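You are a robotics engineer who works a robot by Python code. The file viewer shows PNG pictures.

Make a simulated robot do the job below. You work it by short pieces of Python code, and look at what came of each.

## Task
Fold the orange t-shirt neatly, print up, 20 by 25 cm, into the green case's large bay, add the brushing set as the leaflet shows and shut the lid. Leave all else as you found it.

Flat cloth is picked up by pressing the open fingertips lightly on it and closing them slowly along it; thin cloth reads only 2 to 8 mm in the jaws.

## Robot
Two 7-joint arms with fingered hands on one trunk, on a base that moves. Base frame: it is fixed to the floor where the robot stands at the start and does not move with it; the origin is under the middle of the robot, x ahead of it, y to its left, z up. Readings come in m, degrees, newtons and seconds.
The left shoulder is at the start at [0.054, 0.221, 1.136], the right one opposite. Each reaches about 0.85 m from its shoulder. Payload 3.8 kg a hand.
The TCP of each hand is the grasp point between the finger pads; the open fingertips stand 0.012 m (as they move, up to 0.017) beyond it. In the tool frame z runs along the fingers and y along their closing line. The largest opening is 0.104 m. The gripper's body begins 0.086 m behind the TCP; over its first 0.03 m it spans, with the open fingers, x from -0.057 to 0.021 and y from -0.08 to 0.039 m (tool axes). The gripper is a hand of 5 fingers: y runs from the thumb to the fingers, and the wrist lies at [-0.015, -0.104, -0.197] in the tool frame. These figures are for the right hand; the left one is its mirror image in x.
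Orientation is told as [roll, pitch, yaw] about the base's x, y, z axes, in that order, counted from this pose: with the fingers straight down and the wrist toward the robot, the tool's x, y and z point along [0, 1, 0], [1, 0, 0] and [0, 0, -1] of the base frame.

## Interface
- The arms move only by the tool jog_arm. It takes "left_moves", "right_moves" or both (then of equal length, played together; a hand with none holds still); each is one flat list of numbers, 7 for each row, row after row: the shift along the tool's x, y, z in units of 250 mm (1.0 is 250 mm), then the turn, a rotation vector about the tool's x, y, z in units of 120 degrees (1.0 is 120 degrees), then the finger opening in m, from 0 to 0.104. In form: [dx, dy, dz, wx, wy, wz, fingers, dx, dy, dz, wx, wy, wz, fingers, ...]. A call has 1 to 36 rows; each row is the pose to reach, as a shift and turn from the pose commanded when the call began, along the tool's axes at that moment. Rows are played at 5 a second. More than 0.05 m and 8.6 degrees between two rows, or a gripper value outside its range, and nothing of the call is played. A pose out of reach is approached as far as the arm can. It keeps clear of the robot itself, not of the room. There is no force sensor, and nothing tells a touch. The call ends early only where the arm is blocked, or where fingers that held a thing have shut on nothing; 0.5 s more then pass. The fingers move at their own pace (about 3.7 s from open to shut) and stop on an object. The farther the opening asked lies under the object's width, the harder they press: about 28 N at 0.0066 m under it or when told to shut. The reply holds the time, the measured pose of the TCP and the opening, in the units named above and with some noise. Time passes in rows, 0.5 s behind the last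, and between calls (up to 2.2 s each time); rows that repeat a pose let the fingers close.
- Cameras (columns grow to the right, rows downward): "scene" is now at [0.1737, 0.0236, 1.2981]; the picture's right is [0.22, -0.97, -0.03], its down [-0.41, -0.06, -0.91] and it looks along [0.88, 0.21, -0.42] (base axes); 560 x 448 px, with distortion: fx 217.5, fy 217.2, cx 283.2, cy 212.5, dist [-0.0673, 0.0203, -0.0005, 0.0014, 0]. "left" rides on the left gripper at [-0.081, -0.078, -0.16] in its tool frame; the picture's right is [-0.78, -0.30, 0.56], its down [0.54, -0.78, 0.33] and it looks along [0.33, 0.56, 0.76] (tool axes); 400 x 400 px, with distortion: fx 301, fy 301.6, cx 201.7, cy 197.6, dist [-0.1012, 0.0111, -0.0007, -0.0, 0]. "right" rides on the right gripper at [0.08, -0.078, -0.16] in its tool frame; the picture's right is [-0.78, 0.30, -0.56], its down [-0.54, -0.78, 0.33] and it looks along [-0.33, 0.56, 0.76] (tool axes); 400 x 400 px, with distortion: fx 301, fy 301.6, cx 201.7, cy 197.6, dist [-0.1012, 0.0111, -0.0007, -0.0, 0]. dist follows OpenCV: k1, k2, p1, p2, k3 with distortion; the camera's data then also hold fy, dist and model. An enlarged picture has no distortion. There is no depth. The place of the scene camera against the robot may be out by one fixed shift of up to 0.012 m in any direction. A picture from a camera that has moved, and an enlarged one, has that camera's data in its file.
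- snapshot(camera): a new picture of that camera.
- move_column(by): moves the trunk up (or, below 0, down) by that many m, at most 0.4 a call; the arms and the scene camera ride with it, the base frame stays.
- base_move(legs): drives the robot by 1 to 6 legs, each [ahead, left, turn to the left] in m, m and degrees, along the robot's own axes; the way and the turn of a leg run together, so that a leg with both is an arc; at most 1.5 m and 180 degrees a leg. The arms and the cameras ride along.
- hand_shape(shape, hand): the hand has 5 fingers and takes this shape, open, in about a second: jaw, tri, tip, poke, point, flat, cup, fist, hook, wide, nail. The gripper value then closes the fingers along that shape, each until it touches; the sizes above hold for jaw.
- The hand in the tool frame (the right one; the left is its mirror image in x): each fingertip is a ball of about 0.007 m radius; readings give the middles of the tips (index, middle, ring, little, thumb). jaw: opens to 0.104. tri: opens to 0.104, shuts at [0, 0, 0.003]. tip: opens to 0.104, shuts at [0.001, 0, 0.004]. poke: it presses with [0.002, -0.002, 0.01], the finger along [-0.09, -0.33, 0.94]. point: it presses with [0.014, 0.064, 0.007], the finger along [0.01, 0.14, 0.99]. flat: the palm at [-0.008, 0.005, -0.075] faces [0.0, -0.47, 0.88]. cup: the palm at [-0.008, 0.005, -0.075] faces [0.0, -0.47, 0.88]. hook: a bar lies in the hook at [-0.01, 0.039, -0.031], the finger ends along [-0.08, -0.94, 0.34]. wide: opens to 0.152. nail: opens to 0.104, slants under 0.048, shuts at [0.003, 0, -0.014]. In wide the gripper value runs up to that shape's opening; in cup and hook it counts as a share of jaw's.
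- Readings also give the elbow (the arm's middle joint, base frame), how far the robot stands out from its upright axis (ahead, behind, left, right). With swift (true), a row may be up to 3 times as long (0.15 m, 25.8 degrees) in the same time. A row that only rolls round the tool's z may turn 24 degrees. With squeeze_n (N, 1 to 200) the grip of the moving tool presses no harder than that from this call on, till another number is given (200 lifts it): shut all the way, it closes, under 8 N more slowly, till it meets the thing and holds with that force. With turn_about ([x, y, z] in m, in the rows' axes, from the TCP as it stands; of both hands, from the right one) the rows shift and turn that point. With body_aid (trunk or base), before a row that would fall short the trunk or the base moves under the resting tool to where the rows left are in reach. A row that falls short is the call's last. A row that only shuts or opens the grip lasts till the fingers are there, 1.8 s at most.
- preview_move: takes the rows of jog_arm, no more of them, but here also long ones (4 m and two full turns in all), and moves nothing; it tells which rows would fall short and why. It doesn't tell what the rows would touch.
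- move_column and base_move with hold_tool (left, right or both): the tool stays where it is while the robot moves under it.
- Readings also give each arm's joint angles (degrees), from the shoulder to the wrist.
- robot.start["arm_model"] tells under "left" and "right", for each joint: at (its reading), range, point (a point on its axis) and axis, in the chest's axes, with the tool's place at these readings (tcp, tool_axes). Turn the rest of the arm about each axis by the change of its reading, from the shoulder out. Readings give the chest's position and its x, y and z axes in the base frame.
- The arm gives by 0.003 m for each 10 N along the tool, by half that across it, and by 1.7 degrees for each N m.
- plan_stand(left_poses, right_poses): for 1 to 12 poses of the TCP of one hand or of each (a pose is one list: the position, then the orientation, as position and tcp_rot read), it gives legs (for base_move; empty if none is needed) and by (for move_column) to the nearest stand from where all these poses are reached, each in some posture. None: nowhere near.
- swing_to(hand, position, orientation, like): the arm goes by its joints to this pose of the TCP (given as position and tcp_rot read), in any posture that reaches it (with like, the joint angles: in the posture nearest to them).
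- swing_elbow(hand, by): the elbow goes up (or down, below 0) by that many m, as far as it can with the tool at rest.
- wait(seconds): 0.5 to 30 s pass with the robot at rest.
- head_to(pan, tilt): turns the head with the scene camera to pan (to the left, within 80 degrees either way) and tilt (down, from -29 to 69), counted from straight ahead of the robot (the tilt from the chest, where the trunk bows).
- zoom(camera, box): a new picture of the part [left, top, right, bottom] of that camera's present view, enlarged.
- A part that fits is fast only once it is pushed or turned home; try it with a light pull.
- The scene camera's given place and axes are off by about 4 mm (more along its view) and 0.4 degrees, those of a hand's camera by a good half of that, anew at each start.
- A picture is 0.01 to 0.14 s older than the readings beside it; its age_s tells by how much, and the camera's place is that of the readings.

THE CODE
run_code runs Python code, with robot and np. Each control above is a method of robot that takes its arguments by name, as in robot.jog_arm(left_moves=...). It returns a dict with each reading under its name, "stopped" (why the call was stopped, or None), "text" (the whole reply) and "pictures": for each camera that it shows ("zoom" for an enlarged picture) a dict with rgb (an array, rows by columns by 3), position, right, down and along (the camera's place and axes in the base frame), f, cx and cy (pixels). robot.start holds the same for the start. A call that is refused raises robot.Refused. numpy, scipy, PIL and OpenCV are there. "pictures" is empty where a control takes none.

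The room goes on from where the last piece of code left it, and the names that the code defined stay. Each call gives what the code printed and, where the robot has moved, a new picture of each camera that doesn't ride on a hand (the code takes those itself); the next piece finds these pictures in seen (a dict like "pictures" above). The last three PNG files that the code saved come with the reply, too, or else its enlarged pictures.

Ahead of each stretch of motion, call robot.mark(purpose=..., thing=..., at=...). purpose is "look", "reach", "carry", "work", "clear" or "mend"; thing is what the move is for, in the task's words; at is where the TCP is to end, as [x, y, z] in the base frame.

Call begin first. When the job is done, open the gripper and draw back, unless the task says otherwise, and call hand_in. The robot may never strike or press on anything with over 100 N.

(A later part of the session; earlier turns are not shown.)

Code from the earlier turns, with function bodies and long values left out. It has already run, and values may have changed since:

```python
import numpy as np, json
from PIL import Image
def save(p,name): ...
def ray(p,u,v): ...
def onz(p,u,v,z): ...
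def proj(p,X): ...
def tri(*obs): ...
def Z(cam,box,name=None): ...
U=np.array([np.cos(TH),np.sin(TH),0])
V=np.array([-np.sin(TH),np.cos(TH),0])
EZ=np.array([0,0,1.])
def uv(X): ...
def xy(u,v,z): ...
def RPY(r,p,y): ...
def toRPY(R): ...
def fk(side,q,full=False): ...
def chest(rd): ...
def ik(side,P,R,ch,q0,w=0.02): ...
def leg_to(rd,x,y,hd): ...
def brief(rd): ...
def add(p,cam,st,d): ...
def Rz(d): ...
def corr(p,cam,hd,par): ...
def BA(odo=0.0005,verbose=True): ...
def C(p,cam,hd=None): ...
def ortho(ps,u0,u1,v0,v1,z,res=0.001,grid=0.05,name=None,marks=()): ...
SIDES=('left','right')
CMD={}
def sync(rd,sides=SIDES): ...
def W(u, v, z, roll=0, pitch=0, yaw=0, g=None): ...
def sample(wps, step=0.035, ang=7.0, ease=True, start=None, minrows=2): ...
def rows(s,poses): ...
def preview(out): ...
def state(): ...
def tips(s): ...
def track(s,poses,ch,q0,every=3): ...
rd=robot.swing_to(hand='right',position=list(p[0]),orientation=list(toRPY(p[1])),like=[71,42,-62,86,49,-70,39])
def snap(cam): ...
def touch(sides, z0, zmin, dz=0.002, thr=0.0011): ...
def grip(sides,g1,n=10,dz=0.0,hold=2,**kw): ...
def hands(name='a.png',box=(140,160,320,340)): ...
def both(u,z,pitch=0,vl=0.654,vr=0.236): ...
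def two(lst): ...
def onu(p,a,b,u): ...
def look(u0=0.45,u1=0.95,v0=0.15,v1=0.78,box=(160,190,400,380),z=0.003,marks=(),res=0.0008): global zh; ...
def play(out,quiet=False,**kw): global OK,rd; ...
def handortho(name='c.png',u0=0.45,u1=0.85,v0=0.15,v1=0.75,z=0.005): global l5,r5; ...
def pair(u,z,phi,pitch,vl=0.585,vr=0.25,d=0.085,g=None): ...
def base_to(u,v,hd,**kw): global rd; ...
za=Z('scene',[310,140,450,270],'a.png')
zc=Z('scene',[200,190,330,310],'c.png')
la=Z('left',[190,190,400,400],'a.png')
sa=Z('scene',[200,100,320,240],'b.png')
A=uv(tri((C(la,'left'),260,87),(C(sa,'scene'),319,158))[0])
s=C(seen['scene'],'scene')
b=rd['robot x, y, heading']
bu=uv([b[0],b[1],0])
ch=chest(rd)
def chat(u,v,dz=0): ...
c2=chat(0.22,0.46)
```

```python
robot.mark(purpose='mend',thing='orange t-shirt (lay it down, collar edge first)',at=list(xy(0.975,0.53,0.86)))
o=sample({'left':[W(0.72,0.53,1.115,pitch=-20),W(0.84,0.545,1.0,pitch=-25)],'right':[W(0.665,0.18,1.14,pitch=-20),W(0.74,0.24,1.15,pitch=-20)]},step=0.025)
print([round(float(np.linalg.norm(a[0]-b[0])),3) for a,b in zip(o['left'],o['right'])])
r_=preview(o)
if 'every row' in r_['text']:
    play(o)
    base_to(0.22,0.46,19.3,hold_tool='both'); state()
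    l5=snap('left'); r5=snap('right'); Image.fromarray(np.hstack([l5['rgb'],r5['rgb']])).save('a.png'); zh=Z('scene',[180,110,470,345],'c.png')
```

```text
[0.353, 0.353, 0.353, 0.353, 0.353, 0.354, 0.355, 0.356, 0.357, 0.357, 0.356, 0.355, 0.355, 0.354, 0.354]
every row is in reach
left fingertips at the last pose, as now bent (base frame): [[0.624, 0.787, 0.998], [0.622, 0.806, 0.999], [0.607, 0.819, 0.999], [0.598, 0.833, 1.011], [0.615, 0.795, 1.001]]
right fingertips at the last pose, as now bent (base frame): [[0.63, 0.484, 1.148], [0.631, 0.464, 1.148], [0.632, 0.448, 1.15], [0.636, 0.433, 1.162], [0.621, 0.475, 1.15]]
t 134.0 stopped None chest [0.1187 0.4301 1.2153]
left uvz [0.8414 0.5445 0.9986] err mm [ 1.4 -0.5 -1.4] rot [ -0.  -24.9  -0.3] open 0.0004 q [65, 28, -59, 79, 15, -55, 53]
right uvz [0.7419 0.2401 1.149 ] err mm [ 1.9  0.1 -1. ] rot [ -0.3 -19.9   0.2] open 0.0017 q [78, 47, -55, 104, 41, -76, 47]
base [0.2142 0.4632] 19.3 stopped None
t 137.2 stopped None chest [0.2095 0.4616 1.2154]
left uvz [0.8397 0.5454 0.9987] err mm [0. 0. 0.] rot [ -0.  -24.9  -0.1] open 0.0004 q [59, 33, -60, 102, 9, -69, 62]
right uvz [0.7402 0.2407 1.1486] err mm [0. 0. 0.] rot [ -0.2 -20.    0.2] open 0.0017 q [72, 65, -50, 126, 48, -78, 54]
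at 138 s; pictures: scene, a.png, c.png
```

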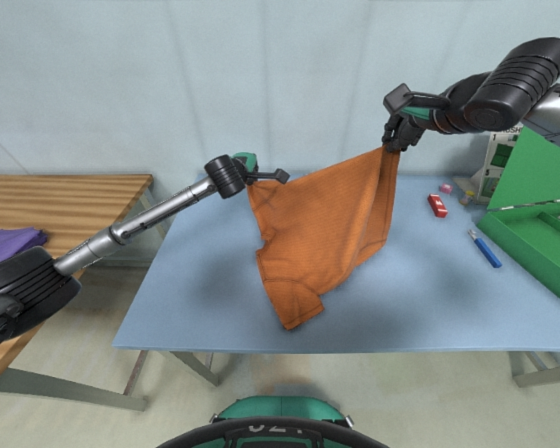

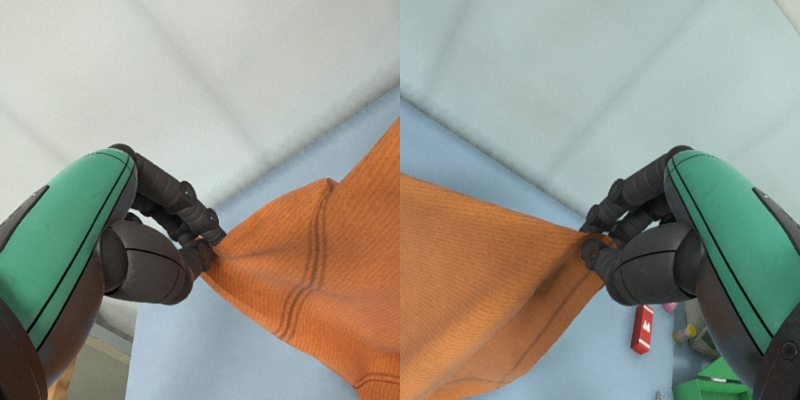

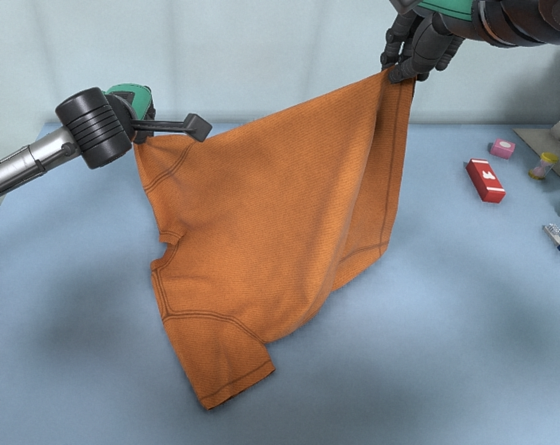

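```python
o=sample({'left':[W(0.92,0.535,0.92,pitch=-28),W(0.975,0.52,0.862,pitch=-30)],'right':[W(0.785,0.255,1.09,pitch=-20),W(0.835,0.24,1.03,pitch=-20)]},step=0.02)
print([round(float(np.linalg.norm(a[0]-b[0])),3) for a,b in zip(o['left'],o['right'])])
r_=preview(o)
if 'every row' in r_['text']:
    play(o)
    l5=snap('left'); r5=snap('right'); Image.fromarray(np.hstack([l5['rgb'],r5['rgb']])).save('a.png'); zh=Z('scene',[200,140,440,345],'c.png')
```

```text
[0.354, 0.353, 0.353, 0.352, 0.352, 0.353, 0.355, 0.356, 0.356, 0.356, 0.356, 0.355]
every row is in reach
left fingertips at the last pose, as now bent (base frame): [[0.759, 0.807, 0.862], [0.756, 0.827, 0.863], [0.741, 0.839, 0.862], [0.732, 0.853, 0.874], [0.749, 0.816, 0.864]]
right fingertips at the last pose, as now bent (base frame): [[0.718, 0.514, 1.029], [0.719, 0.494, 1.029], [0.72, 0.478, 1.031], [0.724, 0.463, 1.043], [0.709, 0.506, 1.031]]
t 141.0 stopped None chest [0.2091 0.4614 1.2156]
left uvz [0.9747 0.5199 0.8615] err mm [-0.3 -0.1 -0.5] rot [  0.3 -30.    0. ] open 0.0004 q [62, 5, -64, 40, -13, -32, 75]
right uvz [0.8352 0.2401 1.0298] err mm [ 0.2  0.1 -0.2] rot [ -0.1 -20.    0. ] open 0.0017 q [63, 54, -58, 106, 32, -61, 52]
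at 141 s; pictures: scene, a.png, c.png
```

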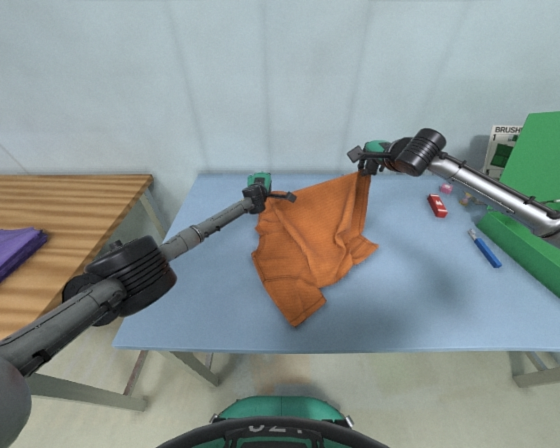

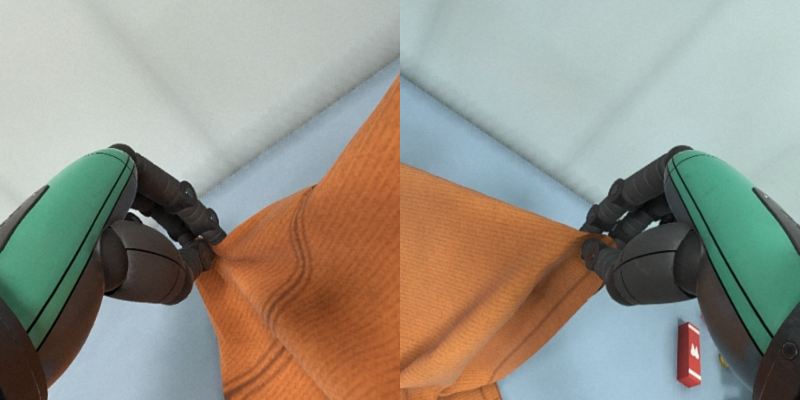

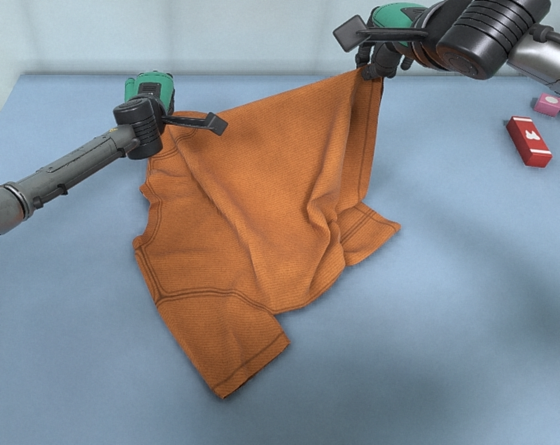

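```python
o=sample({'left':[W(0.977,0.515,0.848,pitch=-30),W(0.978,0.51,0.838,pitch=-30)],'right':[W(0.865,0.19,0.94,pitch=-15),W(0.885,0.168,0.845,pitch=-10)]},step=0.02)
print([round(float(np.linalg.norm(a[0]-b[0])),3) for a,b in zip(o['left'],o['right'])])
st={s:o[s][-1] for s in SIDES}
o1={s:[[st[s][0]+EZ*0.0015*(i+1),st[s][1],0.006*(i+1)] for i in range(7)] for s in SIDES}
o2=sample({'left':[W(0.97,0.52,0.885,pitch=-24,g=0.045),W(0.90,0.60,0.93,pitch=-8,yaw=-30,g=0.045)],'right':[W(0.88,0.168,0.89,pitch=-8,g=0.045),W(0.80,0.22,0.95,yaw=15,g=0.045)]},step=0.03,start={s:o1[s][-1] for s in SIDES})
allo={s:o[s]+o1[s]+o2[s] for s in SIDES}
r_=preview(allo)
if 'every row' in r_['text']:
    play(o); robot.mark(purpose='clear',thing='orange t-shirt',at=list(xy(0.90,0.60,0.93))); play({s:o1[s]+o2[s] for s in SIDES})
    l5=snap('left'); r5=snap('right'); Image.fromarray(np.hstack([l5['rgb'],r5['rgb']])).save('a.png'); _=look(0.45,1.05,0.1,0.7,box=(200,160,420,335))
```

```text
[0.355, 0.356, 0.356, 0.356, 0.357, 0.356, 0.356, 0.355, 0.355, 0.355, 0.355, 0.355, 0.354]
every row is in reach
left fingertips at the last pose, as now bent (base frame): [[0.657, 0.854, 0.927], [0.664, 0.872, 0.927], [0.658, 0.89, 0.929], [0.661, 0.906, 0.942], [0.654, 0.865, 0.931]]
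right fingertips at the last pose, as now bent (base frame): [[0.688, 0.485, 0.945], [0.693, 0.466, 0.947], [0.7, 0.451, 0.95], [0.711, 0.441, 0.962], [0.682, 0.475, 0.951]]
t 144.3 stopped None chest [0.2089 0.4615 1.216 ]
left uvz [0.978  0.5097 0.8378] err mm [ 0.  -0.3 -0.2] rot [  0.3 -30.2   0. ] open 0.0004 q [63, -3, -64, 25, -21, -26, 83]
right uvz [0.8843 0.1676 0.8449] err mm [-0.7 -0.4 -0.1] rot [  0.1 -10.1   0.1] open 0.0017 q [58, 44, -65, 70, 40, -38, 37]
t 148.3 stopped None chest [0.2091 0.4615 1.2155]
left uvz [0.8995 0.5997 0.9307] err mm [-0.5 -0.3  0.7] rot [  0.3  -8.2 -30.2] open 0.0445 q [70, 32, -64, 66, 67, -46, -2]
right uvz [0.7997 0.2197 0.9505] err mm [-0.3 -0.3  0.5] rot [ 0.   0.  14.7] open 0.0441 q [65, 56, -62, 95, 60, -60, 24]
at 148 s; pictures: scene, a.png, b.png, c.png
```

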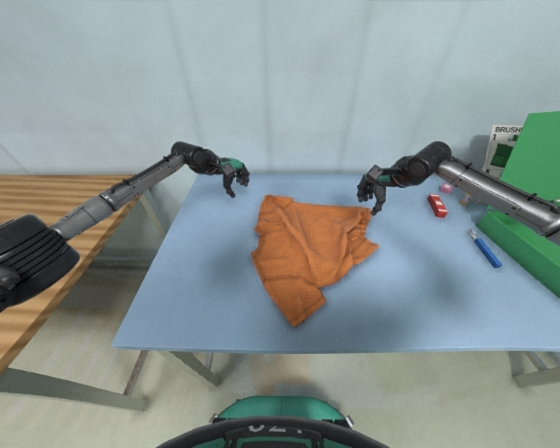

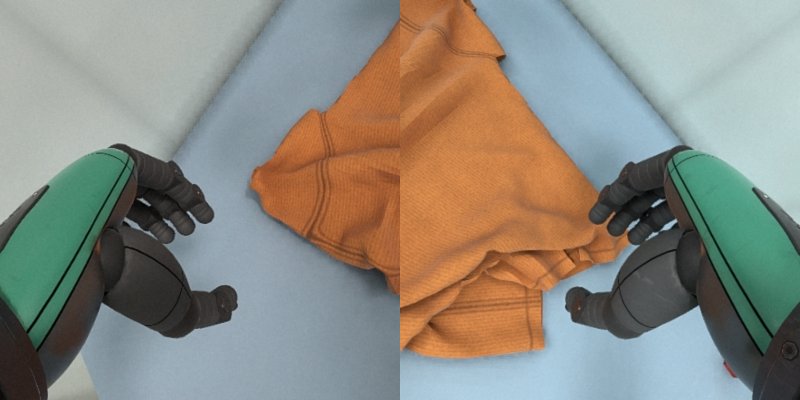

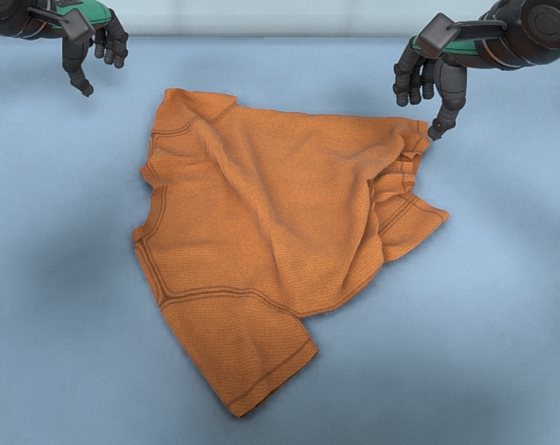

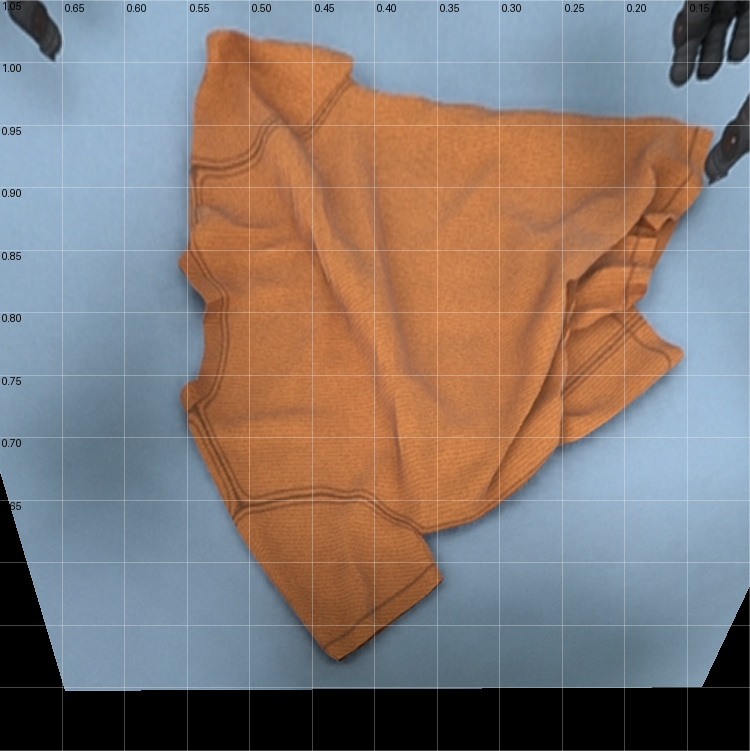

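```python
robot.mark(purpose='mend',thing='orange t-shirt (take it by both shoulders)',at=list(xy(0.899,0.529,0.815)))
o=sample({'left':[W(0.90,0.56,0.89,pitch=-3,yaw=-15,g=0.04),W(0.899,0.529,0.838,yaw=-6,g=0.04)],'right':[W(0.70,0.41,0.92,yaw=18,g=0.04),W(0.657,0.505,0.838,yaw=20,g=0.04)]},step=0.035)
st={s:o[s][-1] for s in SIDES}
o2=sample({'left':[W(0.899,0.529,0.812,yaw=-6),W(0.91,0.55,1.0,pitch=-12,yaw=-6),W(0.92,0.60,1.29,roll=-10,pitch=-35,yaw=-5)],'right':[W(0.657,0.505,0.812,yaw=20),W(0.668,0.54,1.0,roll=20,pitch=-5,yaw=15),W(0.68,0.60,1.29,roll=50,pitch=-15,yaw=10)]},start=st)
r_=preview({s:o[s]+o2[s] for s in SIDES})
if 'every row' in r_['text']:
    play(o); handortho('b.png',0.55,1.0,0.3,0.7)
```

```text
every row is in reach
left fingertips at the last pose, as now bent (base frame): [[0.696, 0.87, 1.304], [0.694, 0.887, 1.302], [0.69, 0.903, 1.302], [0.682, 0.919, 1.312], [0.648, 0.864, 1.27]]
right fingertips at the last pose, as now bent (base frame): [[0.465, 0.811, 1.299], [0.473, 0.803, 1.287], [0.482, 0.793, 1.278], [0.494, 0.777, 1.274], [0.418, 0.779, 1.279]]
t 151.2 stopped None chest [0.2093 0.4615 1.2146]
left uvz [0.8989 0.5288 0.8382] err mm [-0.1 -0.2  0.2] rot [ 0.1  0.  -6. ] open 0.0405 q [69, 12, -72, 49, 42, -51, 38]
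right uvz [0.6568 0.5043 0.8382] err mm [-0.2 -0.7  0.2] rot [-0.1  0.3 19.8] open 0.0395 q [56, 26, -81, 106, 23, -73, 62]
at 151 s; pictures: scene, a.png, t.png, b.png
```

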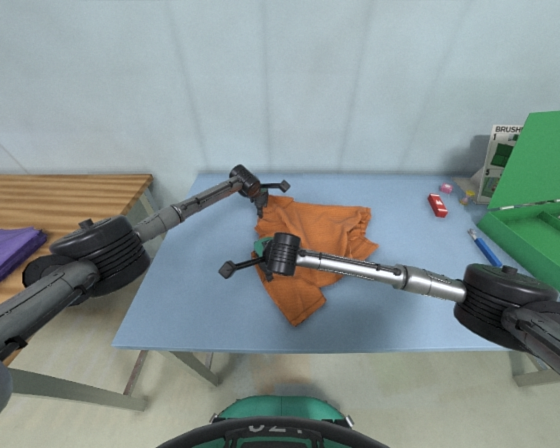

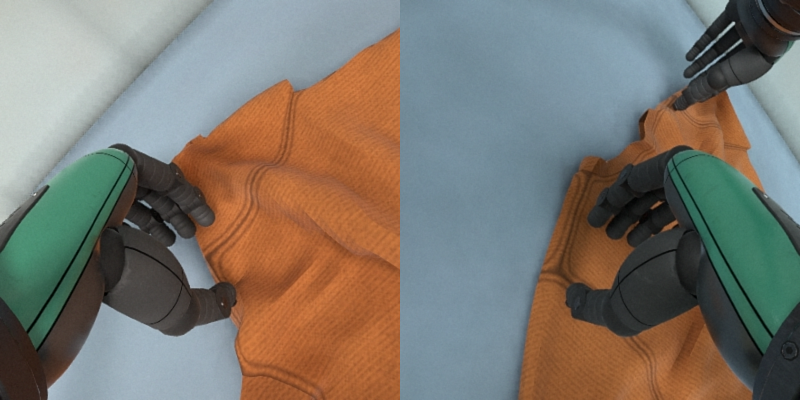

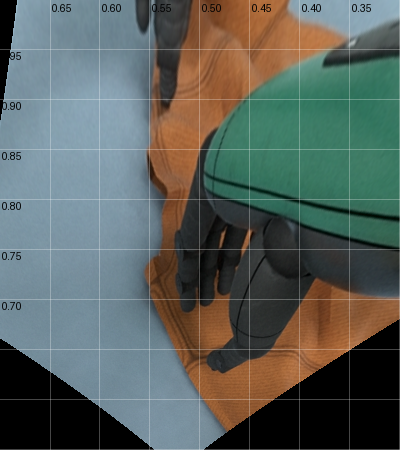

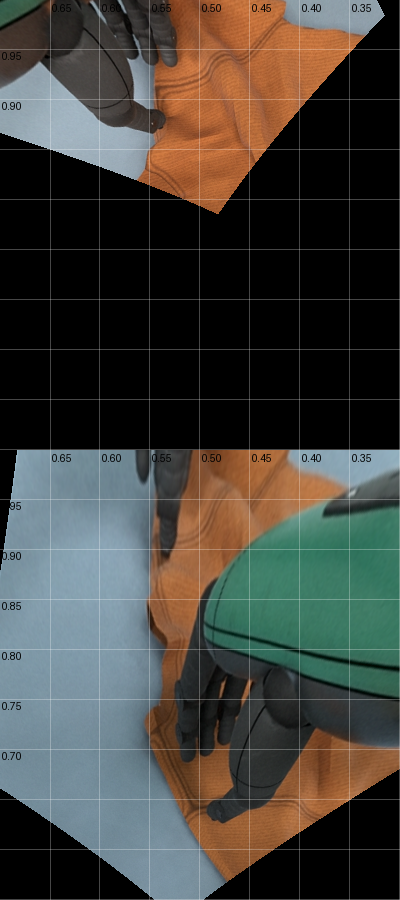

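```python
CMDl=W(0.899,0.525,0.826,yaw=-6,g=0.04); CMDr=W(0.657,0.505,0.826,yaw=20,g=0.04)
def touch(sides,z0,zmin,dz=0.0015,thr=0.002,to=None):
    out=sample({s:[[np.r_[(to[s][0] if to else CMD[s][0])[:2],z0],(to[s][1] if to else CMD[s][1]),None]] for s in sides},step=0.012)
    play(out,quiet=True); done={s:False for s in sides}
    while True:
        step={}
        for s in sides:
            e=rd[s+'_position'][2]-CMD[s][0][2]
            print(s,'cmd %.4f lag %.1f'%(CMD[s][0][2],e*1000),'tipz',tips(s)[[0,1,4],2].round(4),'open',rd[s+'_opening'])
            if e>thr or CMD[s][0][2]-dz<zmin-1e-6: done[s]=True
            step[s]=max(dz,thr+0.0005-e) 
        if all(done.values()) or rd['stopped']: break
        play({s:[[CMD[s][0]-step[s]*EZ,CMD[s][1],CMD[s][2]]] for s in sides if not done[s]},quiet=True)
touch(SIDES,0.8135,0.807,to={'left':CMDl,'right':CMDr})
grip(SIDES,0.0,n=11)
_=hands('a.png',box=(120,150,320,350))
```

```text
left cmd 0.8135 lag 3.0 tipz [0.8125 0.8127 0.8133] open 0.0407
right cmd 0.8135 lag 0.9 tipz [0.8106 0.8107 0.8115] open 0.0395
left cmd 0.8135 lag 3.0 tipz [0.8119 0.812  0.8133] open 0.0412
right cmd 0.8119 lag 2.2 tipz [0.8104 0.8104 0.8112] open 0.0403
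t 156.8 stopped None chest [0.2086 0.4612 1.2146]
left uvz [0.899  0.5238 0.8165] err mm [-0.  -1.2  3. ] rot [ 0.  -0.2 -6. ] open 0.004 q [67, 9, -72, 44, 41, -48, 37]
right uvz [0.6564 0.5042 0.8141] err mm [-0.6 -0.8  2.2] rot [ 0.   0.  19.8] open 0.0057 q [54, 25, -82, 104, 20, -70, 63]
at 158 s; pictures: scene, a.png
```

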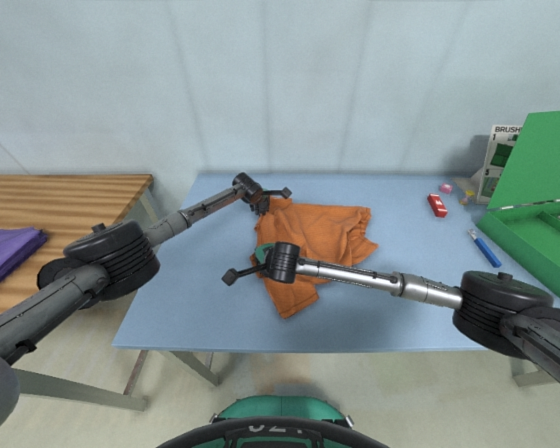

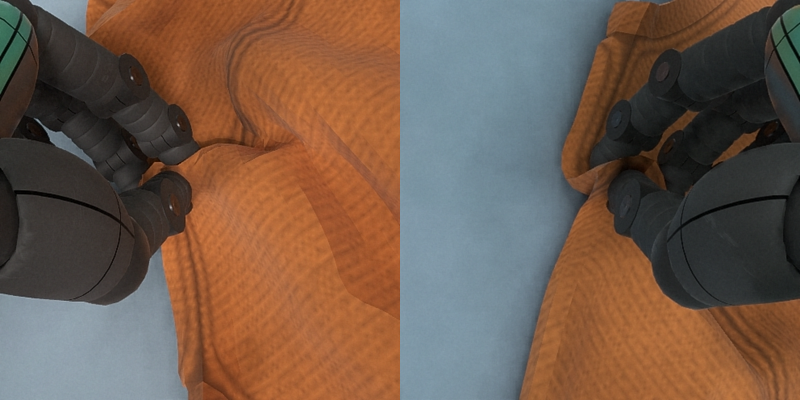

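```python
robot.mark(purpose='mend',thing='orange t-shirt (hang it by the shoulders)',at=list(xy(0.92,0.60,1.29)))
o=sample({'left':[W(0.90,0.525,0.86,yaw=-6),W(0.91,0.545,1.02,pitch=-12,yaw=-6),W(0.92,0.60,1.295,roll=-10,pitch=-35,yaw=-5)],'right':[W(0.658,0.51,0.86,roll=2,yaw=19),W(0.668,0.54,1.02,roll=20,pitch=-5,yaw=15),W(0.678,0.60,1.295,roll=50,pitch=-15,yaw=10)]},step=0.025)
play(o)
l5=snap('left'); r5=snap('right'); Image.fromarray(np.hstack([l5['rgb'],r5['rgb']])).save('a.png'); zh=Z('scene',[100,0,400,270],'c.png')
```

```text
t 162.9 stopped None chest [0.2095 0.4617 1.2146]
left uvz [0.9195 0.6001 1.2952] err mm [-0.5  0.1  0.2] rot [-10.  -35.   -4.9] open 0.0019 q [92, 35, -54, 80, 48, -58, 37]
right uvz [0.6785 0.6004 1.2958] err mm [0.5 0.4 0.8] rot [ 50.  -14.8   9.9] open 0.003 q [78, 14, -43, 109, 51, -73, 77]
at 164 s; pictures: scene, a.png, c.png
```

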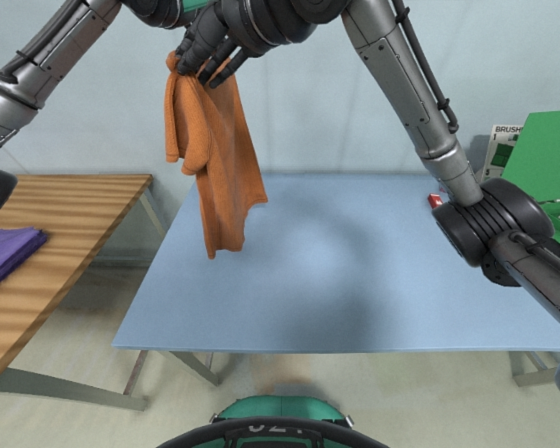

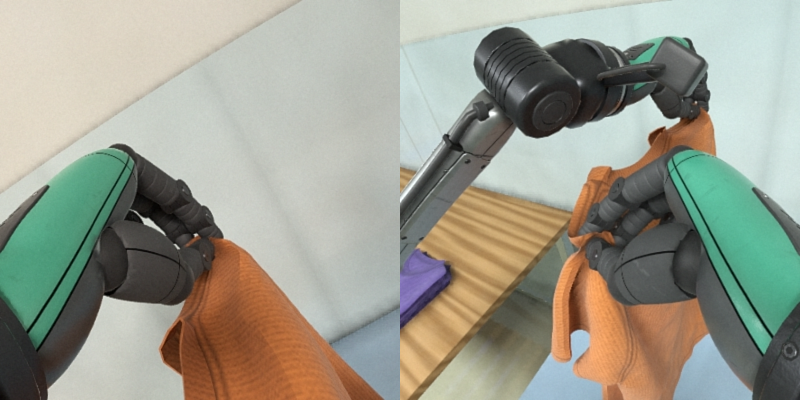

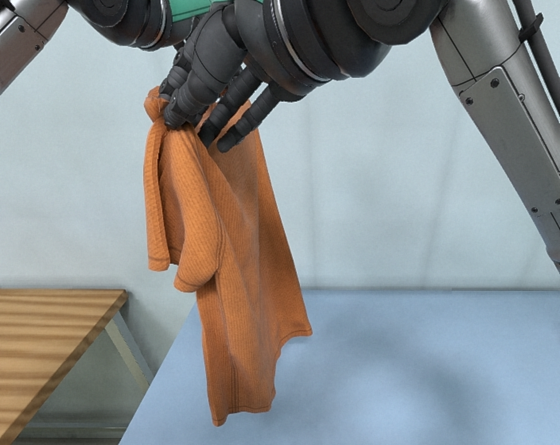

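```python
robot.mark(purpose='mend',thing='orange t-shirt (lay it flat, print up)',at=list(xy(0.86,0.08,0.83)))
def sh(uc,v,z,t,d=0.126):
    return W(uc+d,v,z,roll=-10-12*t,pitch=-35+25*t,yaw=-5),W(uc-d,v,z,roll=50-28*t,pitch=-15+15*t,yaw=10-5*t)
o=sample(two([sh(0.802,0.565,1.282,0.03,0.124),sh(0.797,0.50,1.235,0.15),sh(0.772,0.33,1.10,0.45)]),step=0.02)
r_=preview(o)
if 'every row' in r_['text']:
    play(o)
    l5=snap('left'); r5=snap('right'); Image.fromarray(np.hstack([l5['rgb'],r5['rgb']])).save('a.png'); zh=Z('scene',[180,90,450,305],'c.png')
```

```text
every row is in reach
left fingertips at the last pose, as now bent (base frame): [[0.751, 0.604, 1.101], [0.746, 0.621, 1.097], [0.737, 0.635, 1.093], [0.732, 0.653, 1.102], [0.74, 0.61, 1.102]]
right fingertips at the last pose, as now bent (base frame): [[0.508, 0.538, 1.103], [0.512, 0.523, 1.092], [0.517, 0.509, 1.084], [0.528, 0.492, 1.085], [0.504, 0.527, 1.102]]
t 169.3 stopped None chest [0.2095 0.4615 1.2149]
left uvz [0.8973 0.3298 1.0997] err mm [-0.7 -0.2 -0.3] rot [-15.6 -23.7  -4.8] open 0.0017 q [82, 2, -68, 65, 27, -56, 63]
right uvz [0.6456 0.3303 1.1   ] err mm [-0.4  0.3  0. ] rot [37.3 -8.   7.8] open 0.003 q [25, 67, -11, 134, 76, -56, 52]
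at 170 s; pictures: scene, a.png, c.png
```

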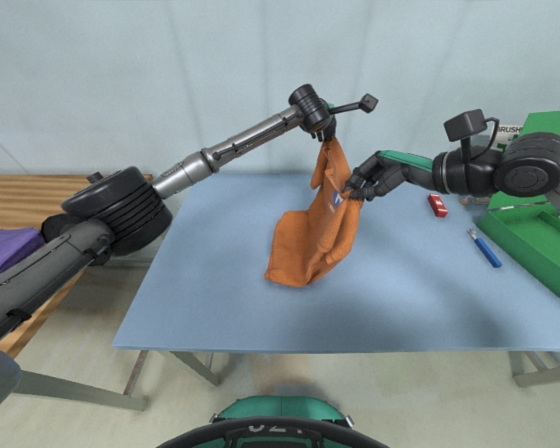

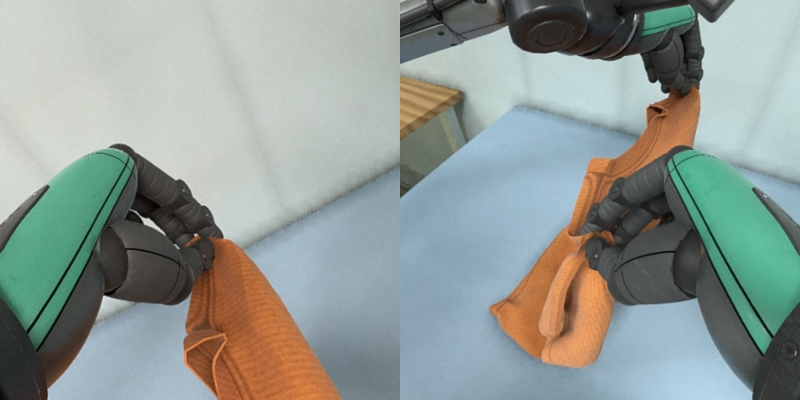

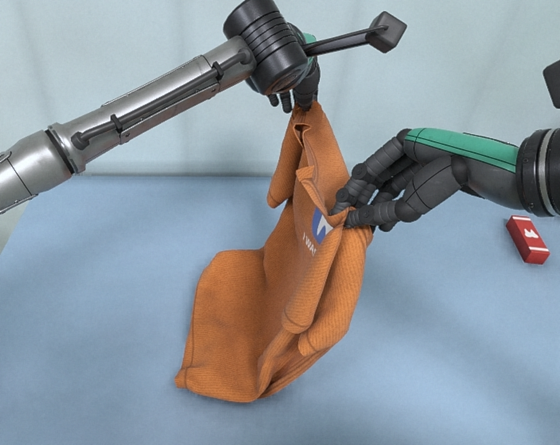

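```python
base_to(0.215,0.245,19.3,hold_tool='both'); state()
o=sample(two([sh(0.745,0.21,0.985,0.7),sh(0.725,0.10,0.875,0.93),sh(0.72,0.07,0.832,1.0)]),step=0.02)
r_=preview(o)
if 'every row' in r_['text']:
    play(o)
    l5=snap('left'); r5=snap('right'); Image.fromarray(np.hstack([l5['rgb'],r5['rgb']])).save('a.png'); _=look(0.45,1.05,0.0,0.62,box=(160,165,400,355))
```

```text
base [0.2163 0.245 ] 19.8 stopped None
t 175.4 stopped None chest [0.2106 0.2465 1.2148]
left uvz [0.8975 0.3387 1.1001] err mm [0. 0. 0.] rot [-15.6 -23.8  -4.4] open 0.0017 q [76, 37, -61, 88, 43, -51, 50]
right uvz [0.6462 0.3367 1.1003] err mm [0. 0. 0.] rot [37.4 -8.3  8.1] open 0.003 q [53, 24, -48, 127, 36, -78, 76]
every row is in reach
left fingertips at the last pose, as now bent (base frame): [[0.788, 0.341, 0.831], [0.783, 0.357, 0.825], [0.774, 0.371, 0.821], [0.771, 0.39, 0.828], [0.778, 0.347, 0.833]]
right fingertips at the last pose, as now bent (base frame): [[0.546, 0.276, 0.83], [0.549, 0.257, 0.825], [0.552, 0.241, 0.822], [0.562, 0.225, 0.827], [0.541, 0.264, 0.834]]
t 180.9 stopped None chest [0.2104 0.2461 1.2152]
left uvz [0.8459 0.0693 0.8323] err mm [-0.1 -0.7  0.3] rot [-21.9 -10.1  -4.9] open 0.0017 q [66, -9, -83, 41, 27, -32, 74]
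right uvz [0.5939 0.07   0.8322] err mm [-0.1  0.   0.2] rot [22.2 -0.1  4.9] open 0.003 q [9, 75, -41, 129, 31, -35, 68]
at 181 s; pictures: scene, a.png, b.png, c.png
```

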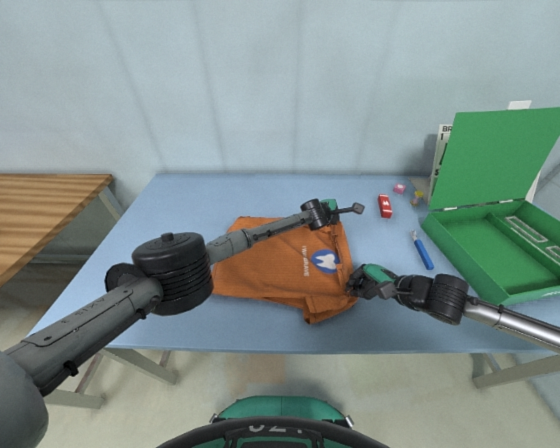

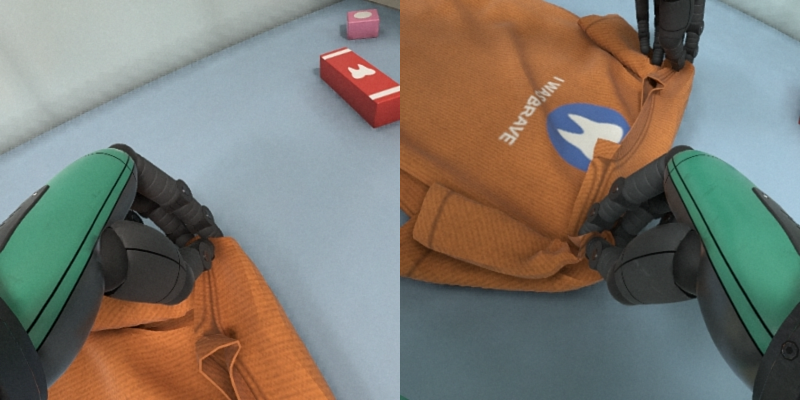

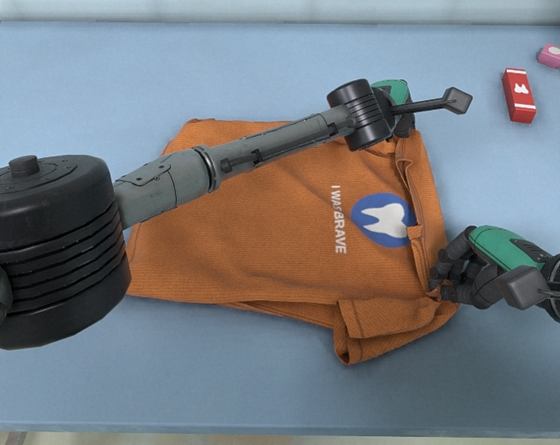

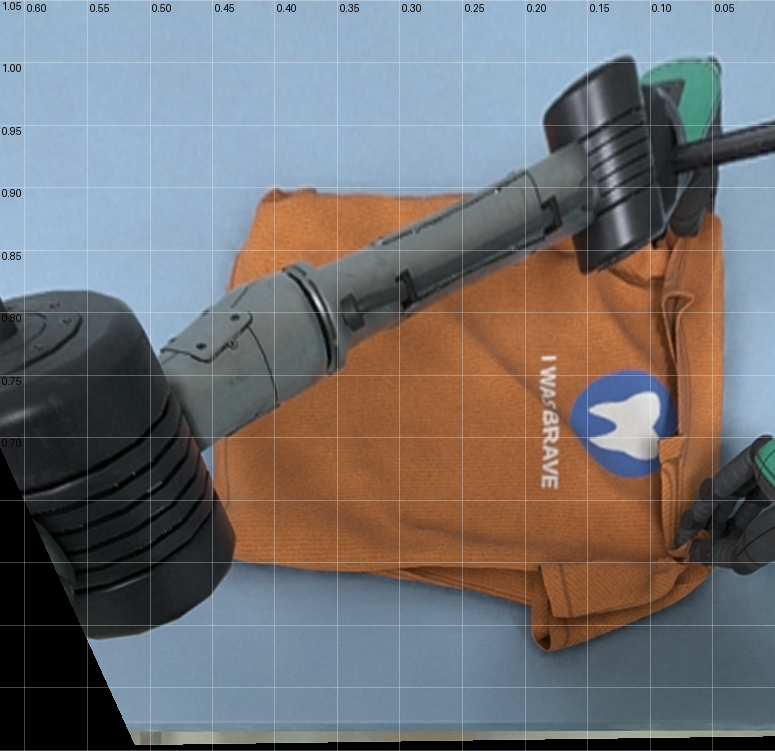

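```python
robot.mark(purpose='reach',thing='orange t-shirt (hem, on the near fold line)',at=list(xy(0.65,0.43,0.815)))
P,R,g=CMD['left']
o1=[[P+EZ*0.0015*(i+1),R,0.006*(i+1)] for i in range(6)]
o2=sample({'left':[W(0.845,0.075,0.885,roll=-18,pitch=-8,yaw=-5,g=0.04),W(0.76,0.28,0.93,roll=-8,g=0.04),W(0.66,0.47,0.92,g=0.04)]},step=0.035,start={'left':o1[-1]})
r_=preview({'left':o1+o2['left']})
if 'every row' in r_['text']:
    play({'left':o1+o2['left']})
    l5=snap('left'); r5=snap('right'); Image.fromarray(np.hstack([l5['rgb'],r5['rgb']])).save('a.png'); _=look(0.45,1.05,0.0,0.62,box=(160,165,400,355))
```

```text
every row is in reach
left fingertips at the last pose, as now bent (base frame): [[0.48, 0.66, 0.915], [0.473, 0.676, 0.916], [0.462, 0.688, 0.919], [0.458, 0.704, 0.932], [0.47, 0.664, 0.922]]
t 185.9 stopped None chest [0.2106 0.2461 1.2146]
left uvz [0.6595 0.4695 0.9201] err mm [-0.5 -0.5  0.1] rot [0.1 0.  0.1] open 0.0376 q [72, 73, -85, 129, 41, -64, 67]
right uvz [0.5938 0.0702 0.8324] err mm [-0.2  0.2  0.4] rot [22.2 -0.1  4.9] open 0.003 q [9, 75, -41, 129, 31, -35, 68]
at 186 s; pictures: scene, a.png, b.png, c.png
```

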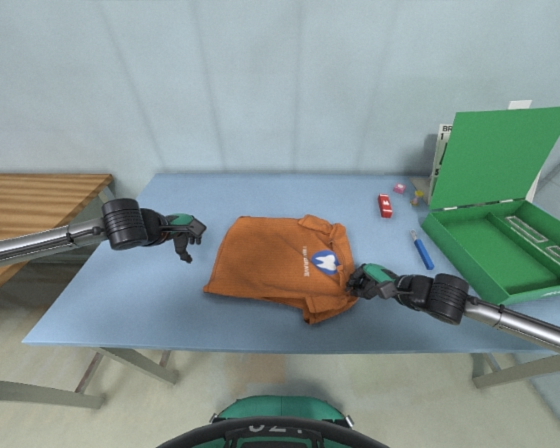

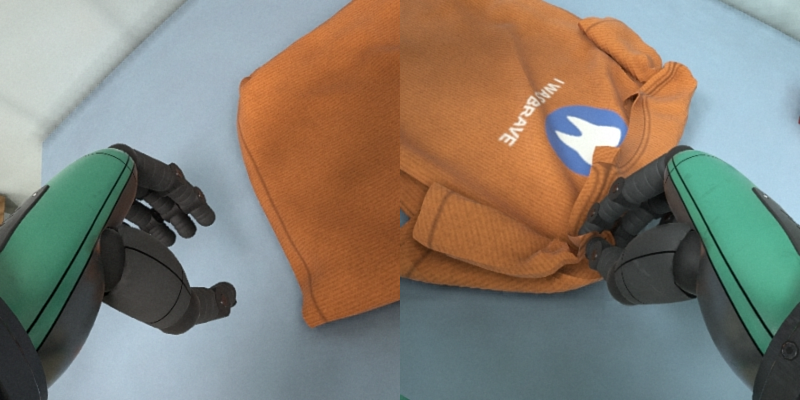

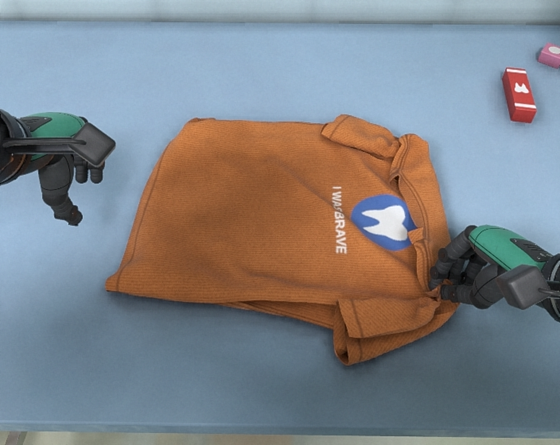

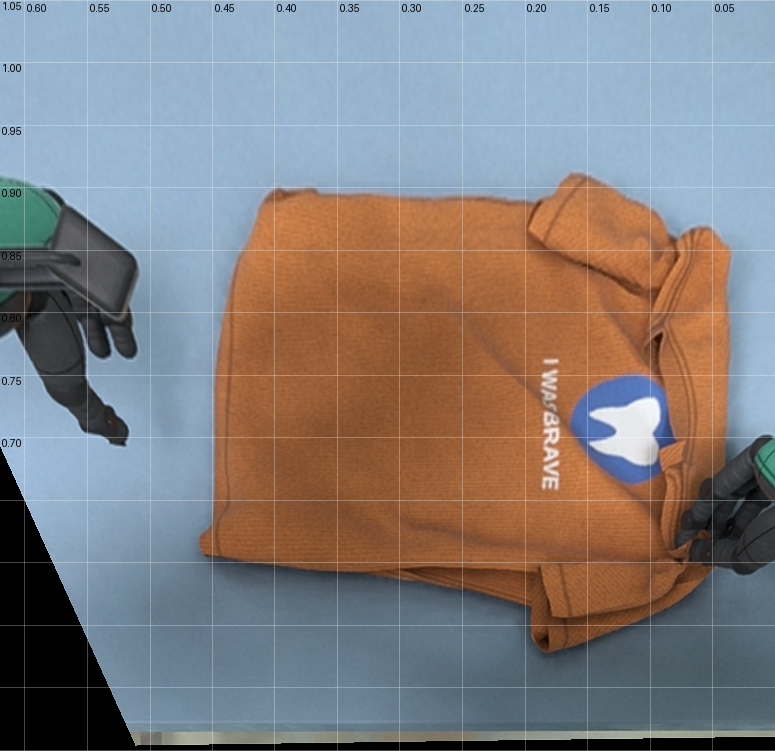

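```python
a=Z('left',[270,250,400,380]); b=Z('left',[220,30,350,160]); Image.fromarray(np.hstack([a['rgb'],b['rgb']])).save('a.png')
_=Z('scene',[195,265,285,325],'b.png'); _=Z('scene',[270,255,370,335],'c.png')
```

```text
at 186 s; pictures: a.png, b.png, c.png
```

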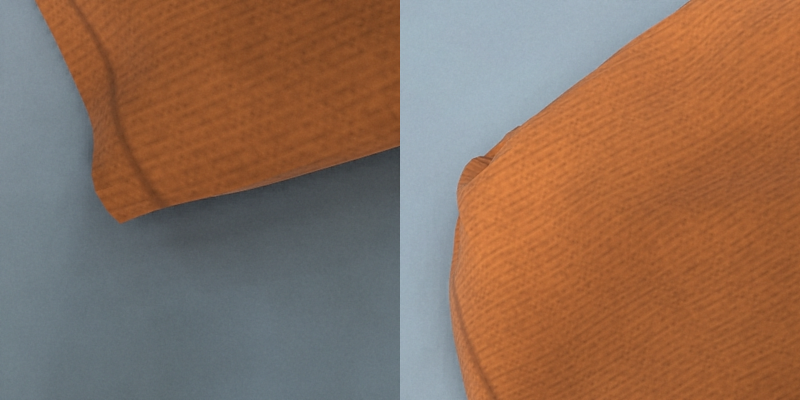

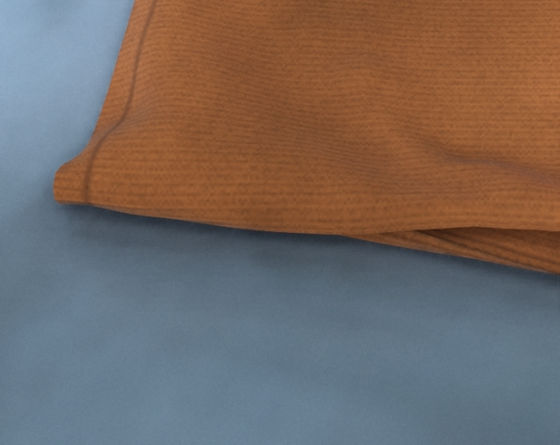

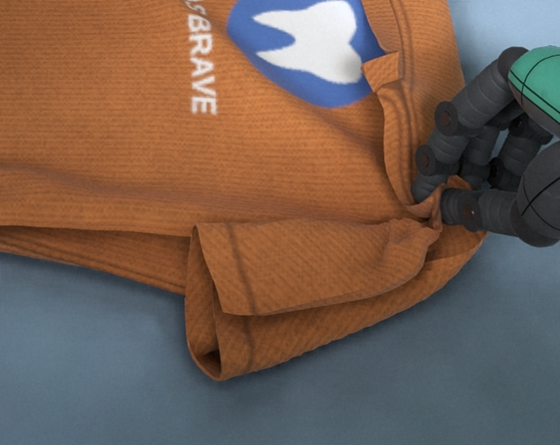

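```python
o=sample({'left':[W(0.625,0.432,0.87,pitch=-2,g=0.046),W(0.610,0.423,0.838,pitch=-4,g=0.046)]},step=0.025)
r_=preview(o); play(o)
a=Z('left',[130,160,330,360])
touch(['left'],0.8185,0.808,thr=0.002)
b=Z('left',[130,160,330,360]); Image.fromarray(np.hstack([a['rgb'],b['rgb']])).save('a.png'); print(tips('left'))
```

```text
every row is in reach
left fingertips at the last pose, as now bent (base frame): [[0.464, 0.604, 0.836], [0.458, 0.62, 0.836], [0.454, 0.636, 0.839], [0.45, 0.65, 0.852], [0.41, 0.592, 0.833]]
t 187.8 stopped None chest [0.2104 0.2462 1.215 ]
left uvz [0.6098 0.423  0.8378] err mm [-0.2  0.  -0.2] rot [ 0.2 -3.9 -0.2] open 0.0437 q [61, 66, -94, 132, 13, -66, 86]
right uvz [0.5938 0.0702 0.8324] err mm [-0.2  0.2  0.4] rot [22.2 -0.1  4.9] open 0.003 q [9, 75, -41, 129, 31, -35, 68]
left cmd 0.8185 lag 0.3 tipz [0.8168 0.8174 0.8135] open 0.0437
left cmd 0.8163 lag 0.6 tipz [0.8149 0.8156 0.8115] open 0.0439
left cmd 0.8144 lag 2.3 tipz [0.8147 0.8153 0.8114] open 0.0452
[[0.6404 0.4166 0.8147]
 [0.6406 0.4339 0.8153]
 [0.6415 0.4508 0.8174]
 [0.6406 0.4645 0.8312]
 [0.5795 0.4228 0.8114]]
at 190 s; pictures: scene, a.png
```

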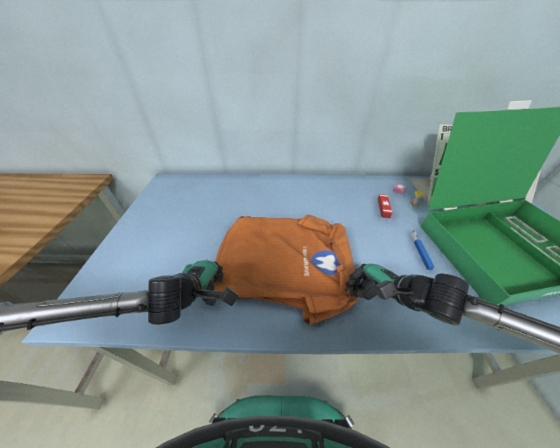

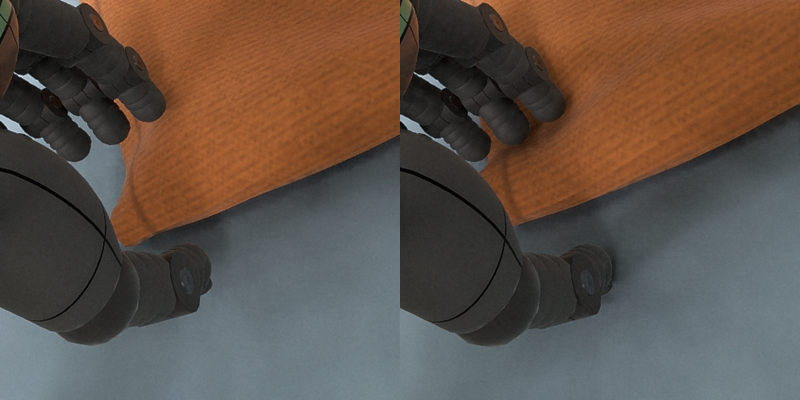

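```python
robot.mark(purpose='work',thing='orange t-shirt (lift on the near fold line)',at=list(xy(0.64,0.46,1.23)))
grip(['left'],0.0,n=11)
a=Z('left',[130,160,330,360])
if rd['left_opening']>0.002:
    o=sample({'left':[W(0.612,0.428,0.85,pitch=-4),W(0.635,0.452,0.96,pitch=-5)],'right':[W(0.598,0.069,0.86,roll=18,yaw=4),W(0.635,0.062,0.975,roll=5,pitch=-5,yaw=2)]},step=0.018)
    r_=preview(o)
    if 'every row' in r_['text']: play(o)
    b=Z('left',[130,160,330,360]); c=Z('right',[70,160,270,360]); Image.fromarray(np.hstack([a['rgb'],b['rgb'],c['rgb']])).save('a.png')
    zh=Z('scene',[160,160,410,355],'c.png')
```

```text
t 194.3 stopped None chest [0.2103 0.2462 1.215 ]
left uvz [0.61   0.4232 0.8156] err mm [0.  0.2 1.2] rot [ 0.2 -4.  -0.2] open 0.0084 q [59, 65, -95, 129, 10, -64, 87]
right uvz [0.5935 0.0702 0.8323] err mm [-0.5  0.2  0.3] rot [22.2 -0.1  4.9] open 0.003 q [9, 75, -41, 129, 31, -35, 68]
every row is in reach
left fingertips at the last pose, as now bent (base frame): [[0.464, 0.638, 0.957], [0.458, 0.651, 0.958], [0.447, 0.665, 0.961], [0.444, 0.679, 0.973], [0.448, 0.636, 0.96]]
right fingertips at the last pose, as now bent (base frame): [[0.588, 0.281, 0.972], [0.591, 0.262, 0.972], [0.593, 0.245, 0.973], [0.601, 0.23, 0.984], [0.582, 0.27, 0.977]]
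t 197.6 stopped None chest [0.2105 0.2458 1.2153]
left uvz [0.6347 0.451  0.9606] err mm [-0.3 -1.   0.6] rot [ 0.2 -4.8 -0.3] open 0.0061 q [74, 76, -82, 139, 37, -69, 72]
right uvz [0.6342 0.0621 0.9755] err mm [-0.8  0.1  0.5] rot [ 5.2 -4.9  1.8] open 0.003 q [31, 70, -36, 140, 39, -73, 62]
at 198 s; pictures: scene, a.png, c.png
```

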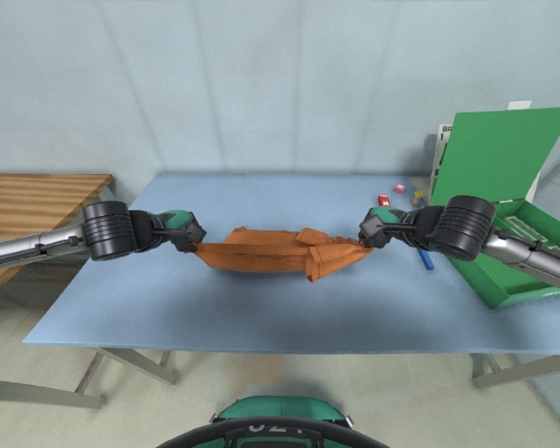

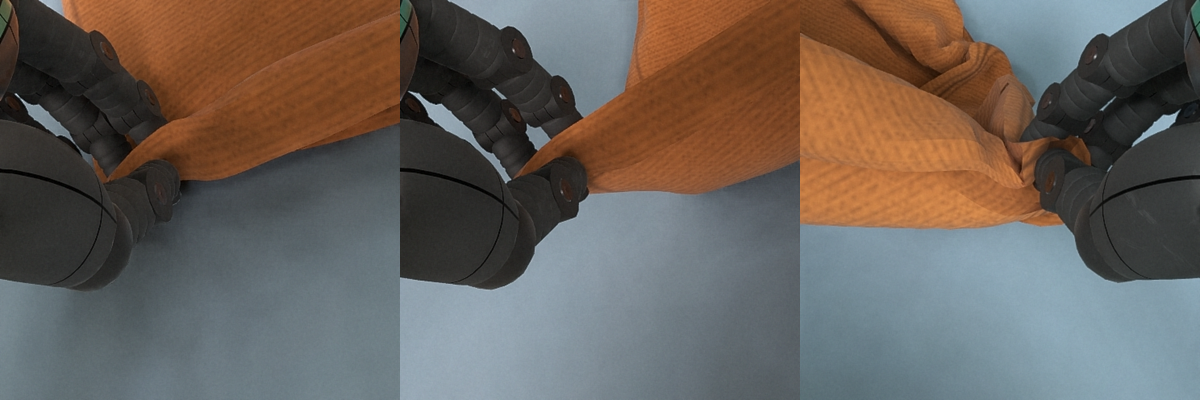

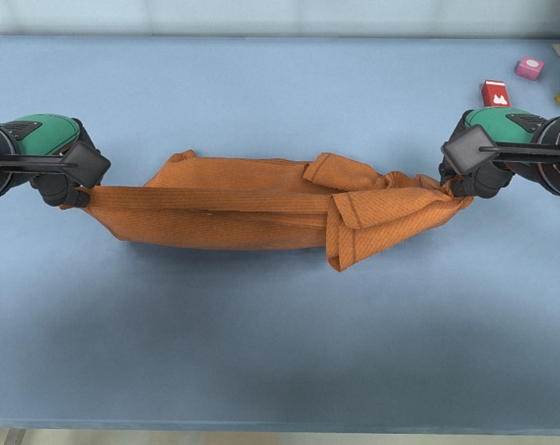

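```python
base_to(0.03,0.255,19.3,hold_tool='both'); state()
o=sample({'left':[W(0.64,0.458,1.10,pitch=-12),W(0.62,0.462,1.235,pitch=-22)],'right':[W(0.64,0.058,1.12,pitch=-12),W(0.62,0.056,1.255,pitch=-22)]},step=0.022)
r_=preview(o)
if 'every row' in r_['text']:
    play(o)
    l5=snap('left'); r5=snap('right'); Image.fromarray(np.hstack([l5['rgb'],r5['rgb']])).save('a.png'); zh=Z('scene',[130,50,440,295],'c.png')
```

```text
base [0.0314 0.2564] 18.9 stopped None
t 202.6 stopped None chest [0.0214 0.2572 1.2156]
left uvz [0.633  0.4493 0.9596] err mm [0. 0. 0.] rot [-0.1 -5.  -0.2] open 0.0061 q [80, 51, -83, 98, 47, -60, 57]
right uvz [0.6311 0.0595 0.9746] err mm [0. 0. 0.] rot [ 4.9 -4.9  1.6] open 0.003 q [52, 42, -43, 97, 40, -70, 38]
every row is in reach
left fingertips at the last pose, as now bent (base frame): [[0.449, 0.635, 1.235], [0.44, 0.655, 1.236], [0.428, 0.669, 1.237], [0.421, 0.681, 1.249], [0.432, 0.636, 1.234]]
right fingertips at the last pose, as now bent (base frame): [[0.577, 0.27, 1.255], [0.579, 0.25, 1.255], [0.58, 0.234, 1.257], [0.582, 0.218, 1.269], [0.569, 0.259, 1.258]]
t 206.6 stopped None chest [0.021  0.2568 1.2168]
left uvz [0.6195 0.4612 1.2353] err mm [-0.5 -0.8  0.3] rot [ -0.1 -22.   -0.1] open 0.0057 q [101, 56, -70, 106, 56, -75, 50]
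right uvz [0.6191 0.0559 1.2557] err mm [-0.9 -0.1  0.7] rot [  0.1 -22.    0.1] open 0.003 q [78, 40, -36, 104, 41, -91, 36]
at 208 s; pictures: scene, a.png, c.png
```

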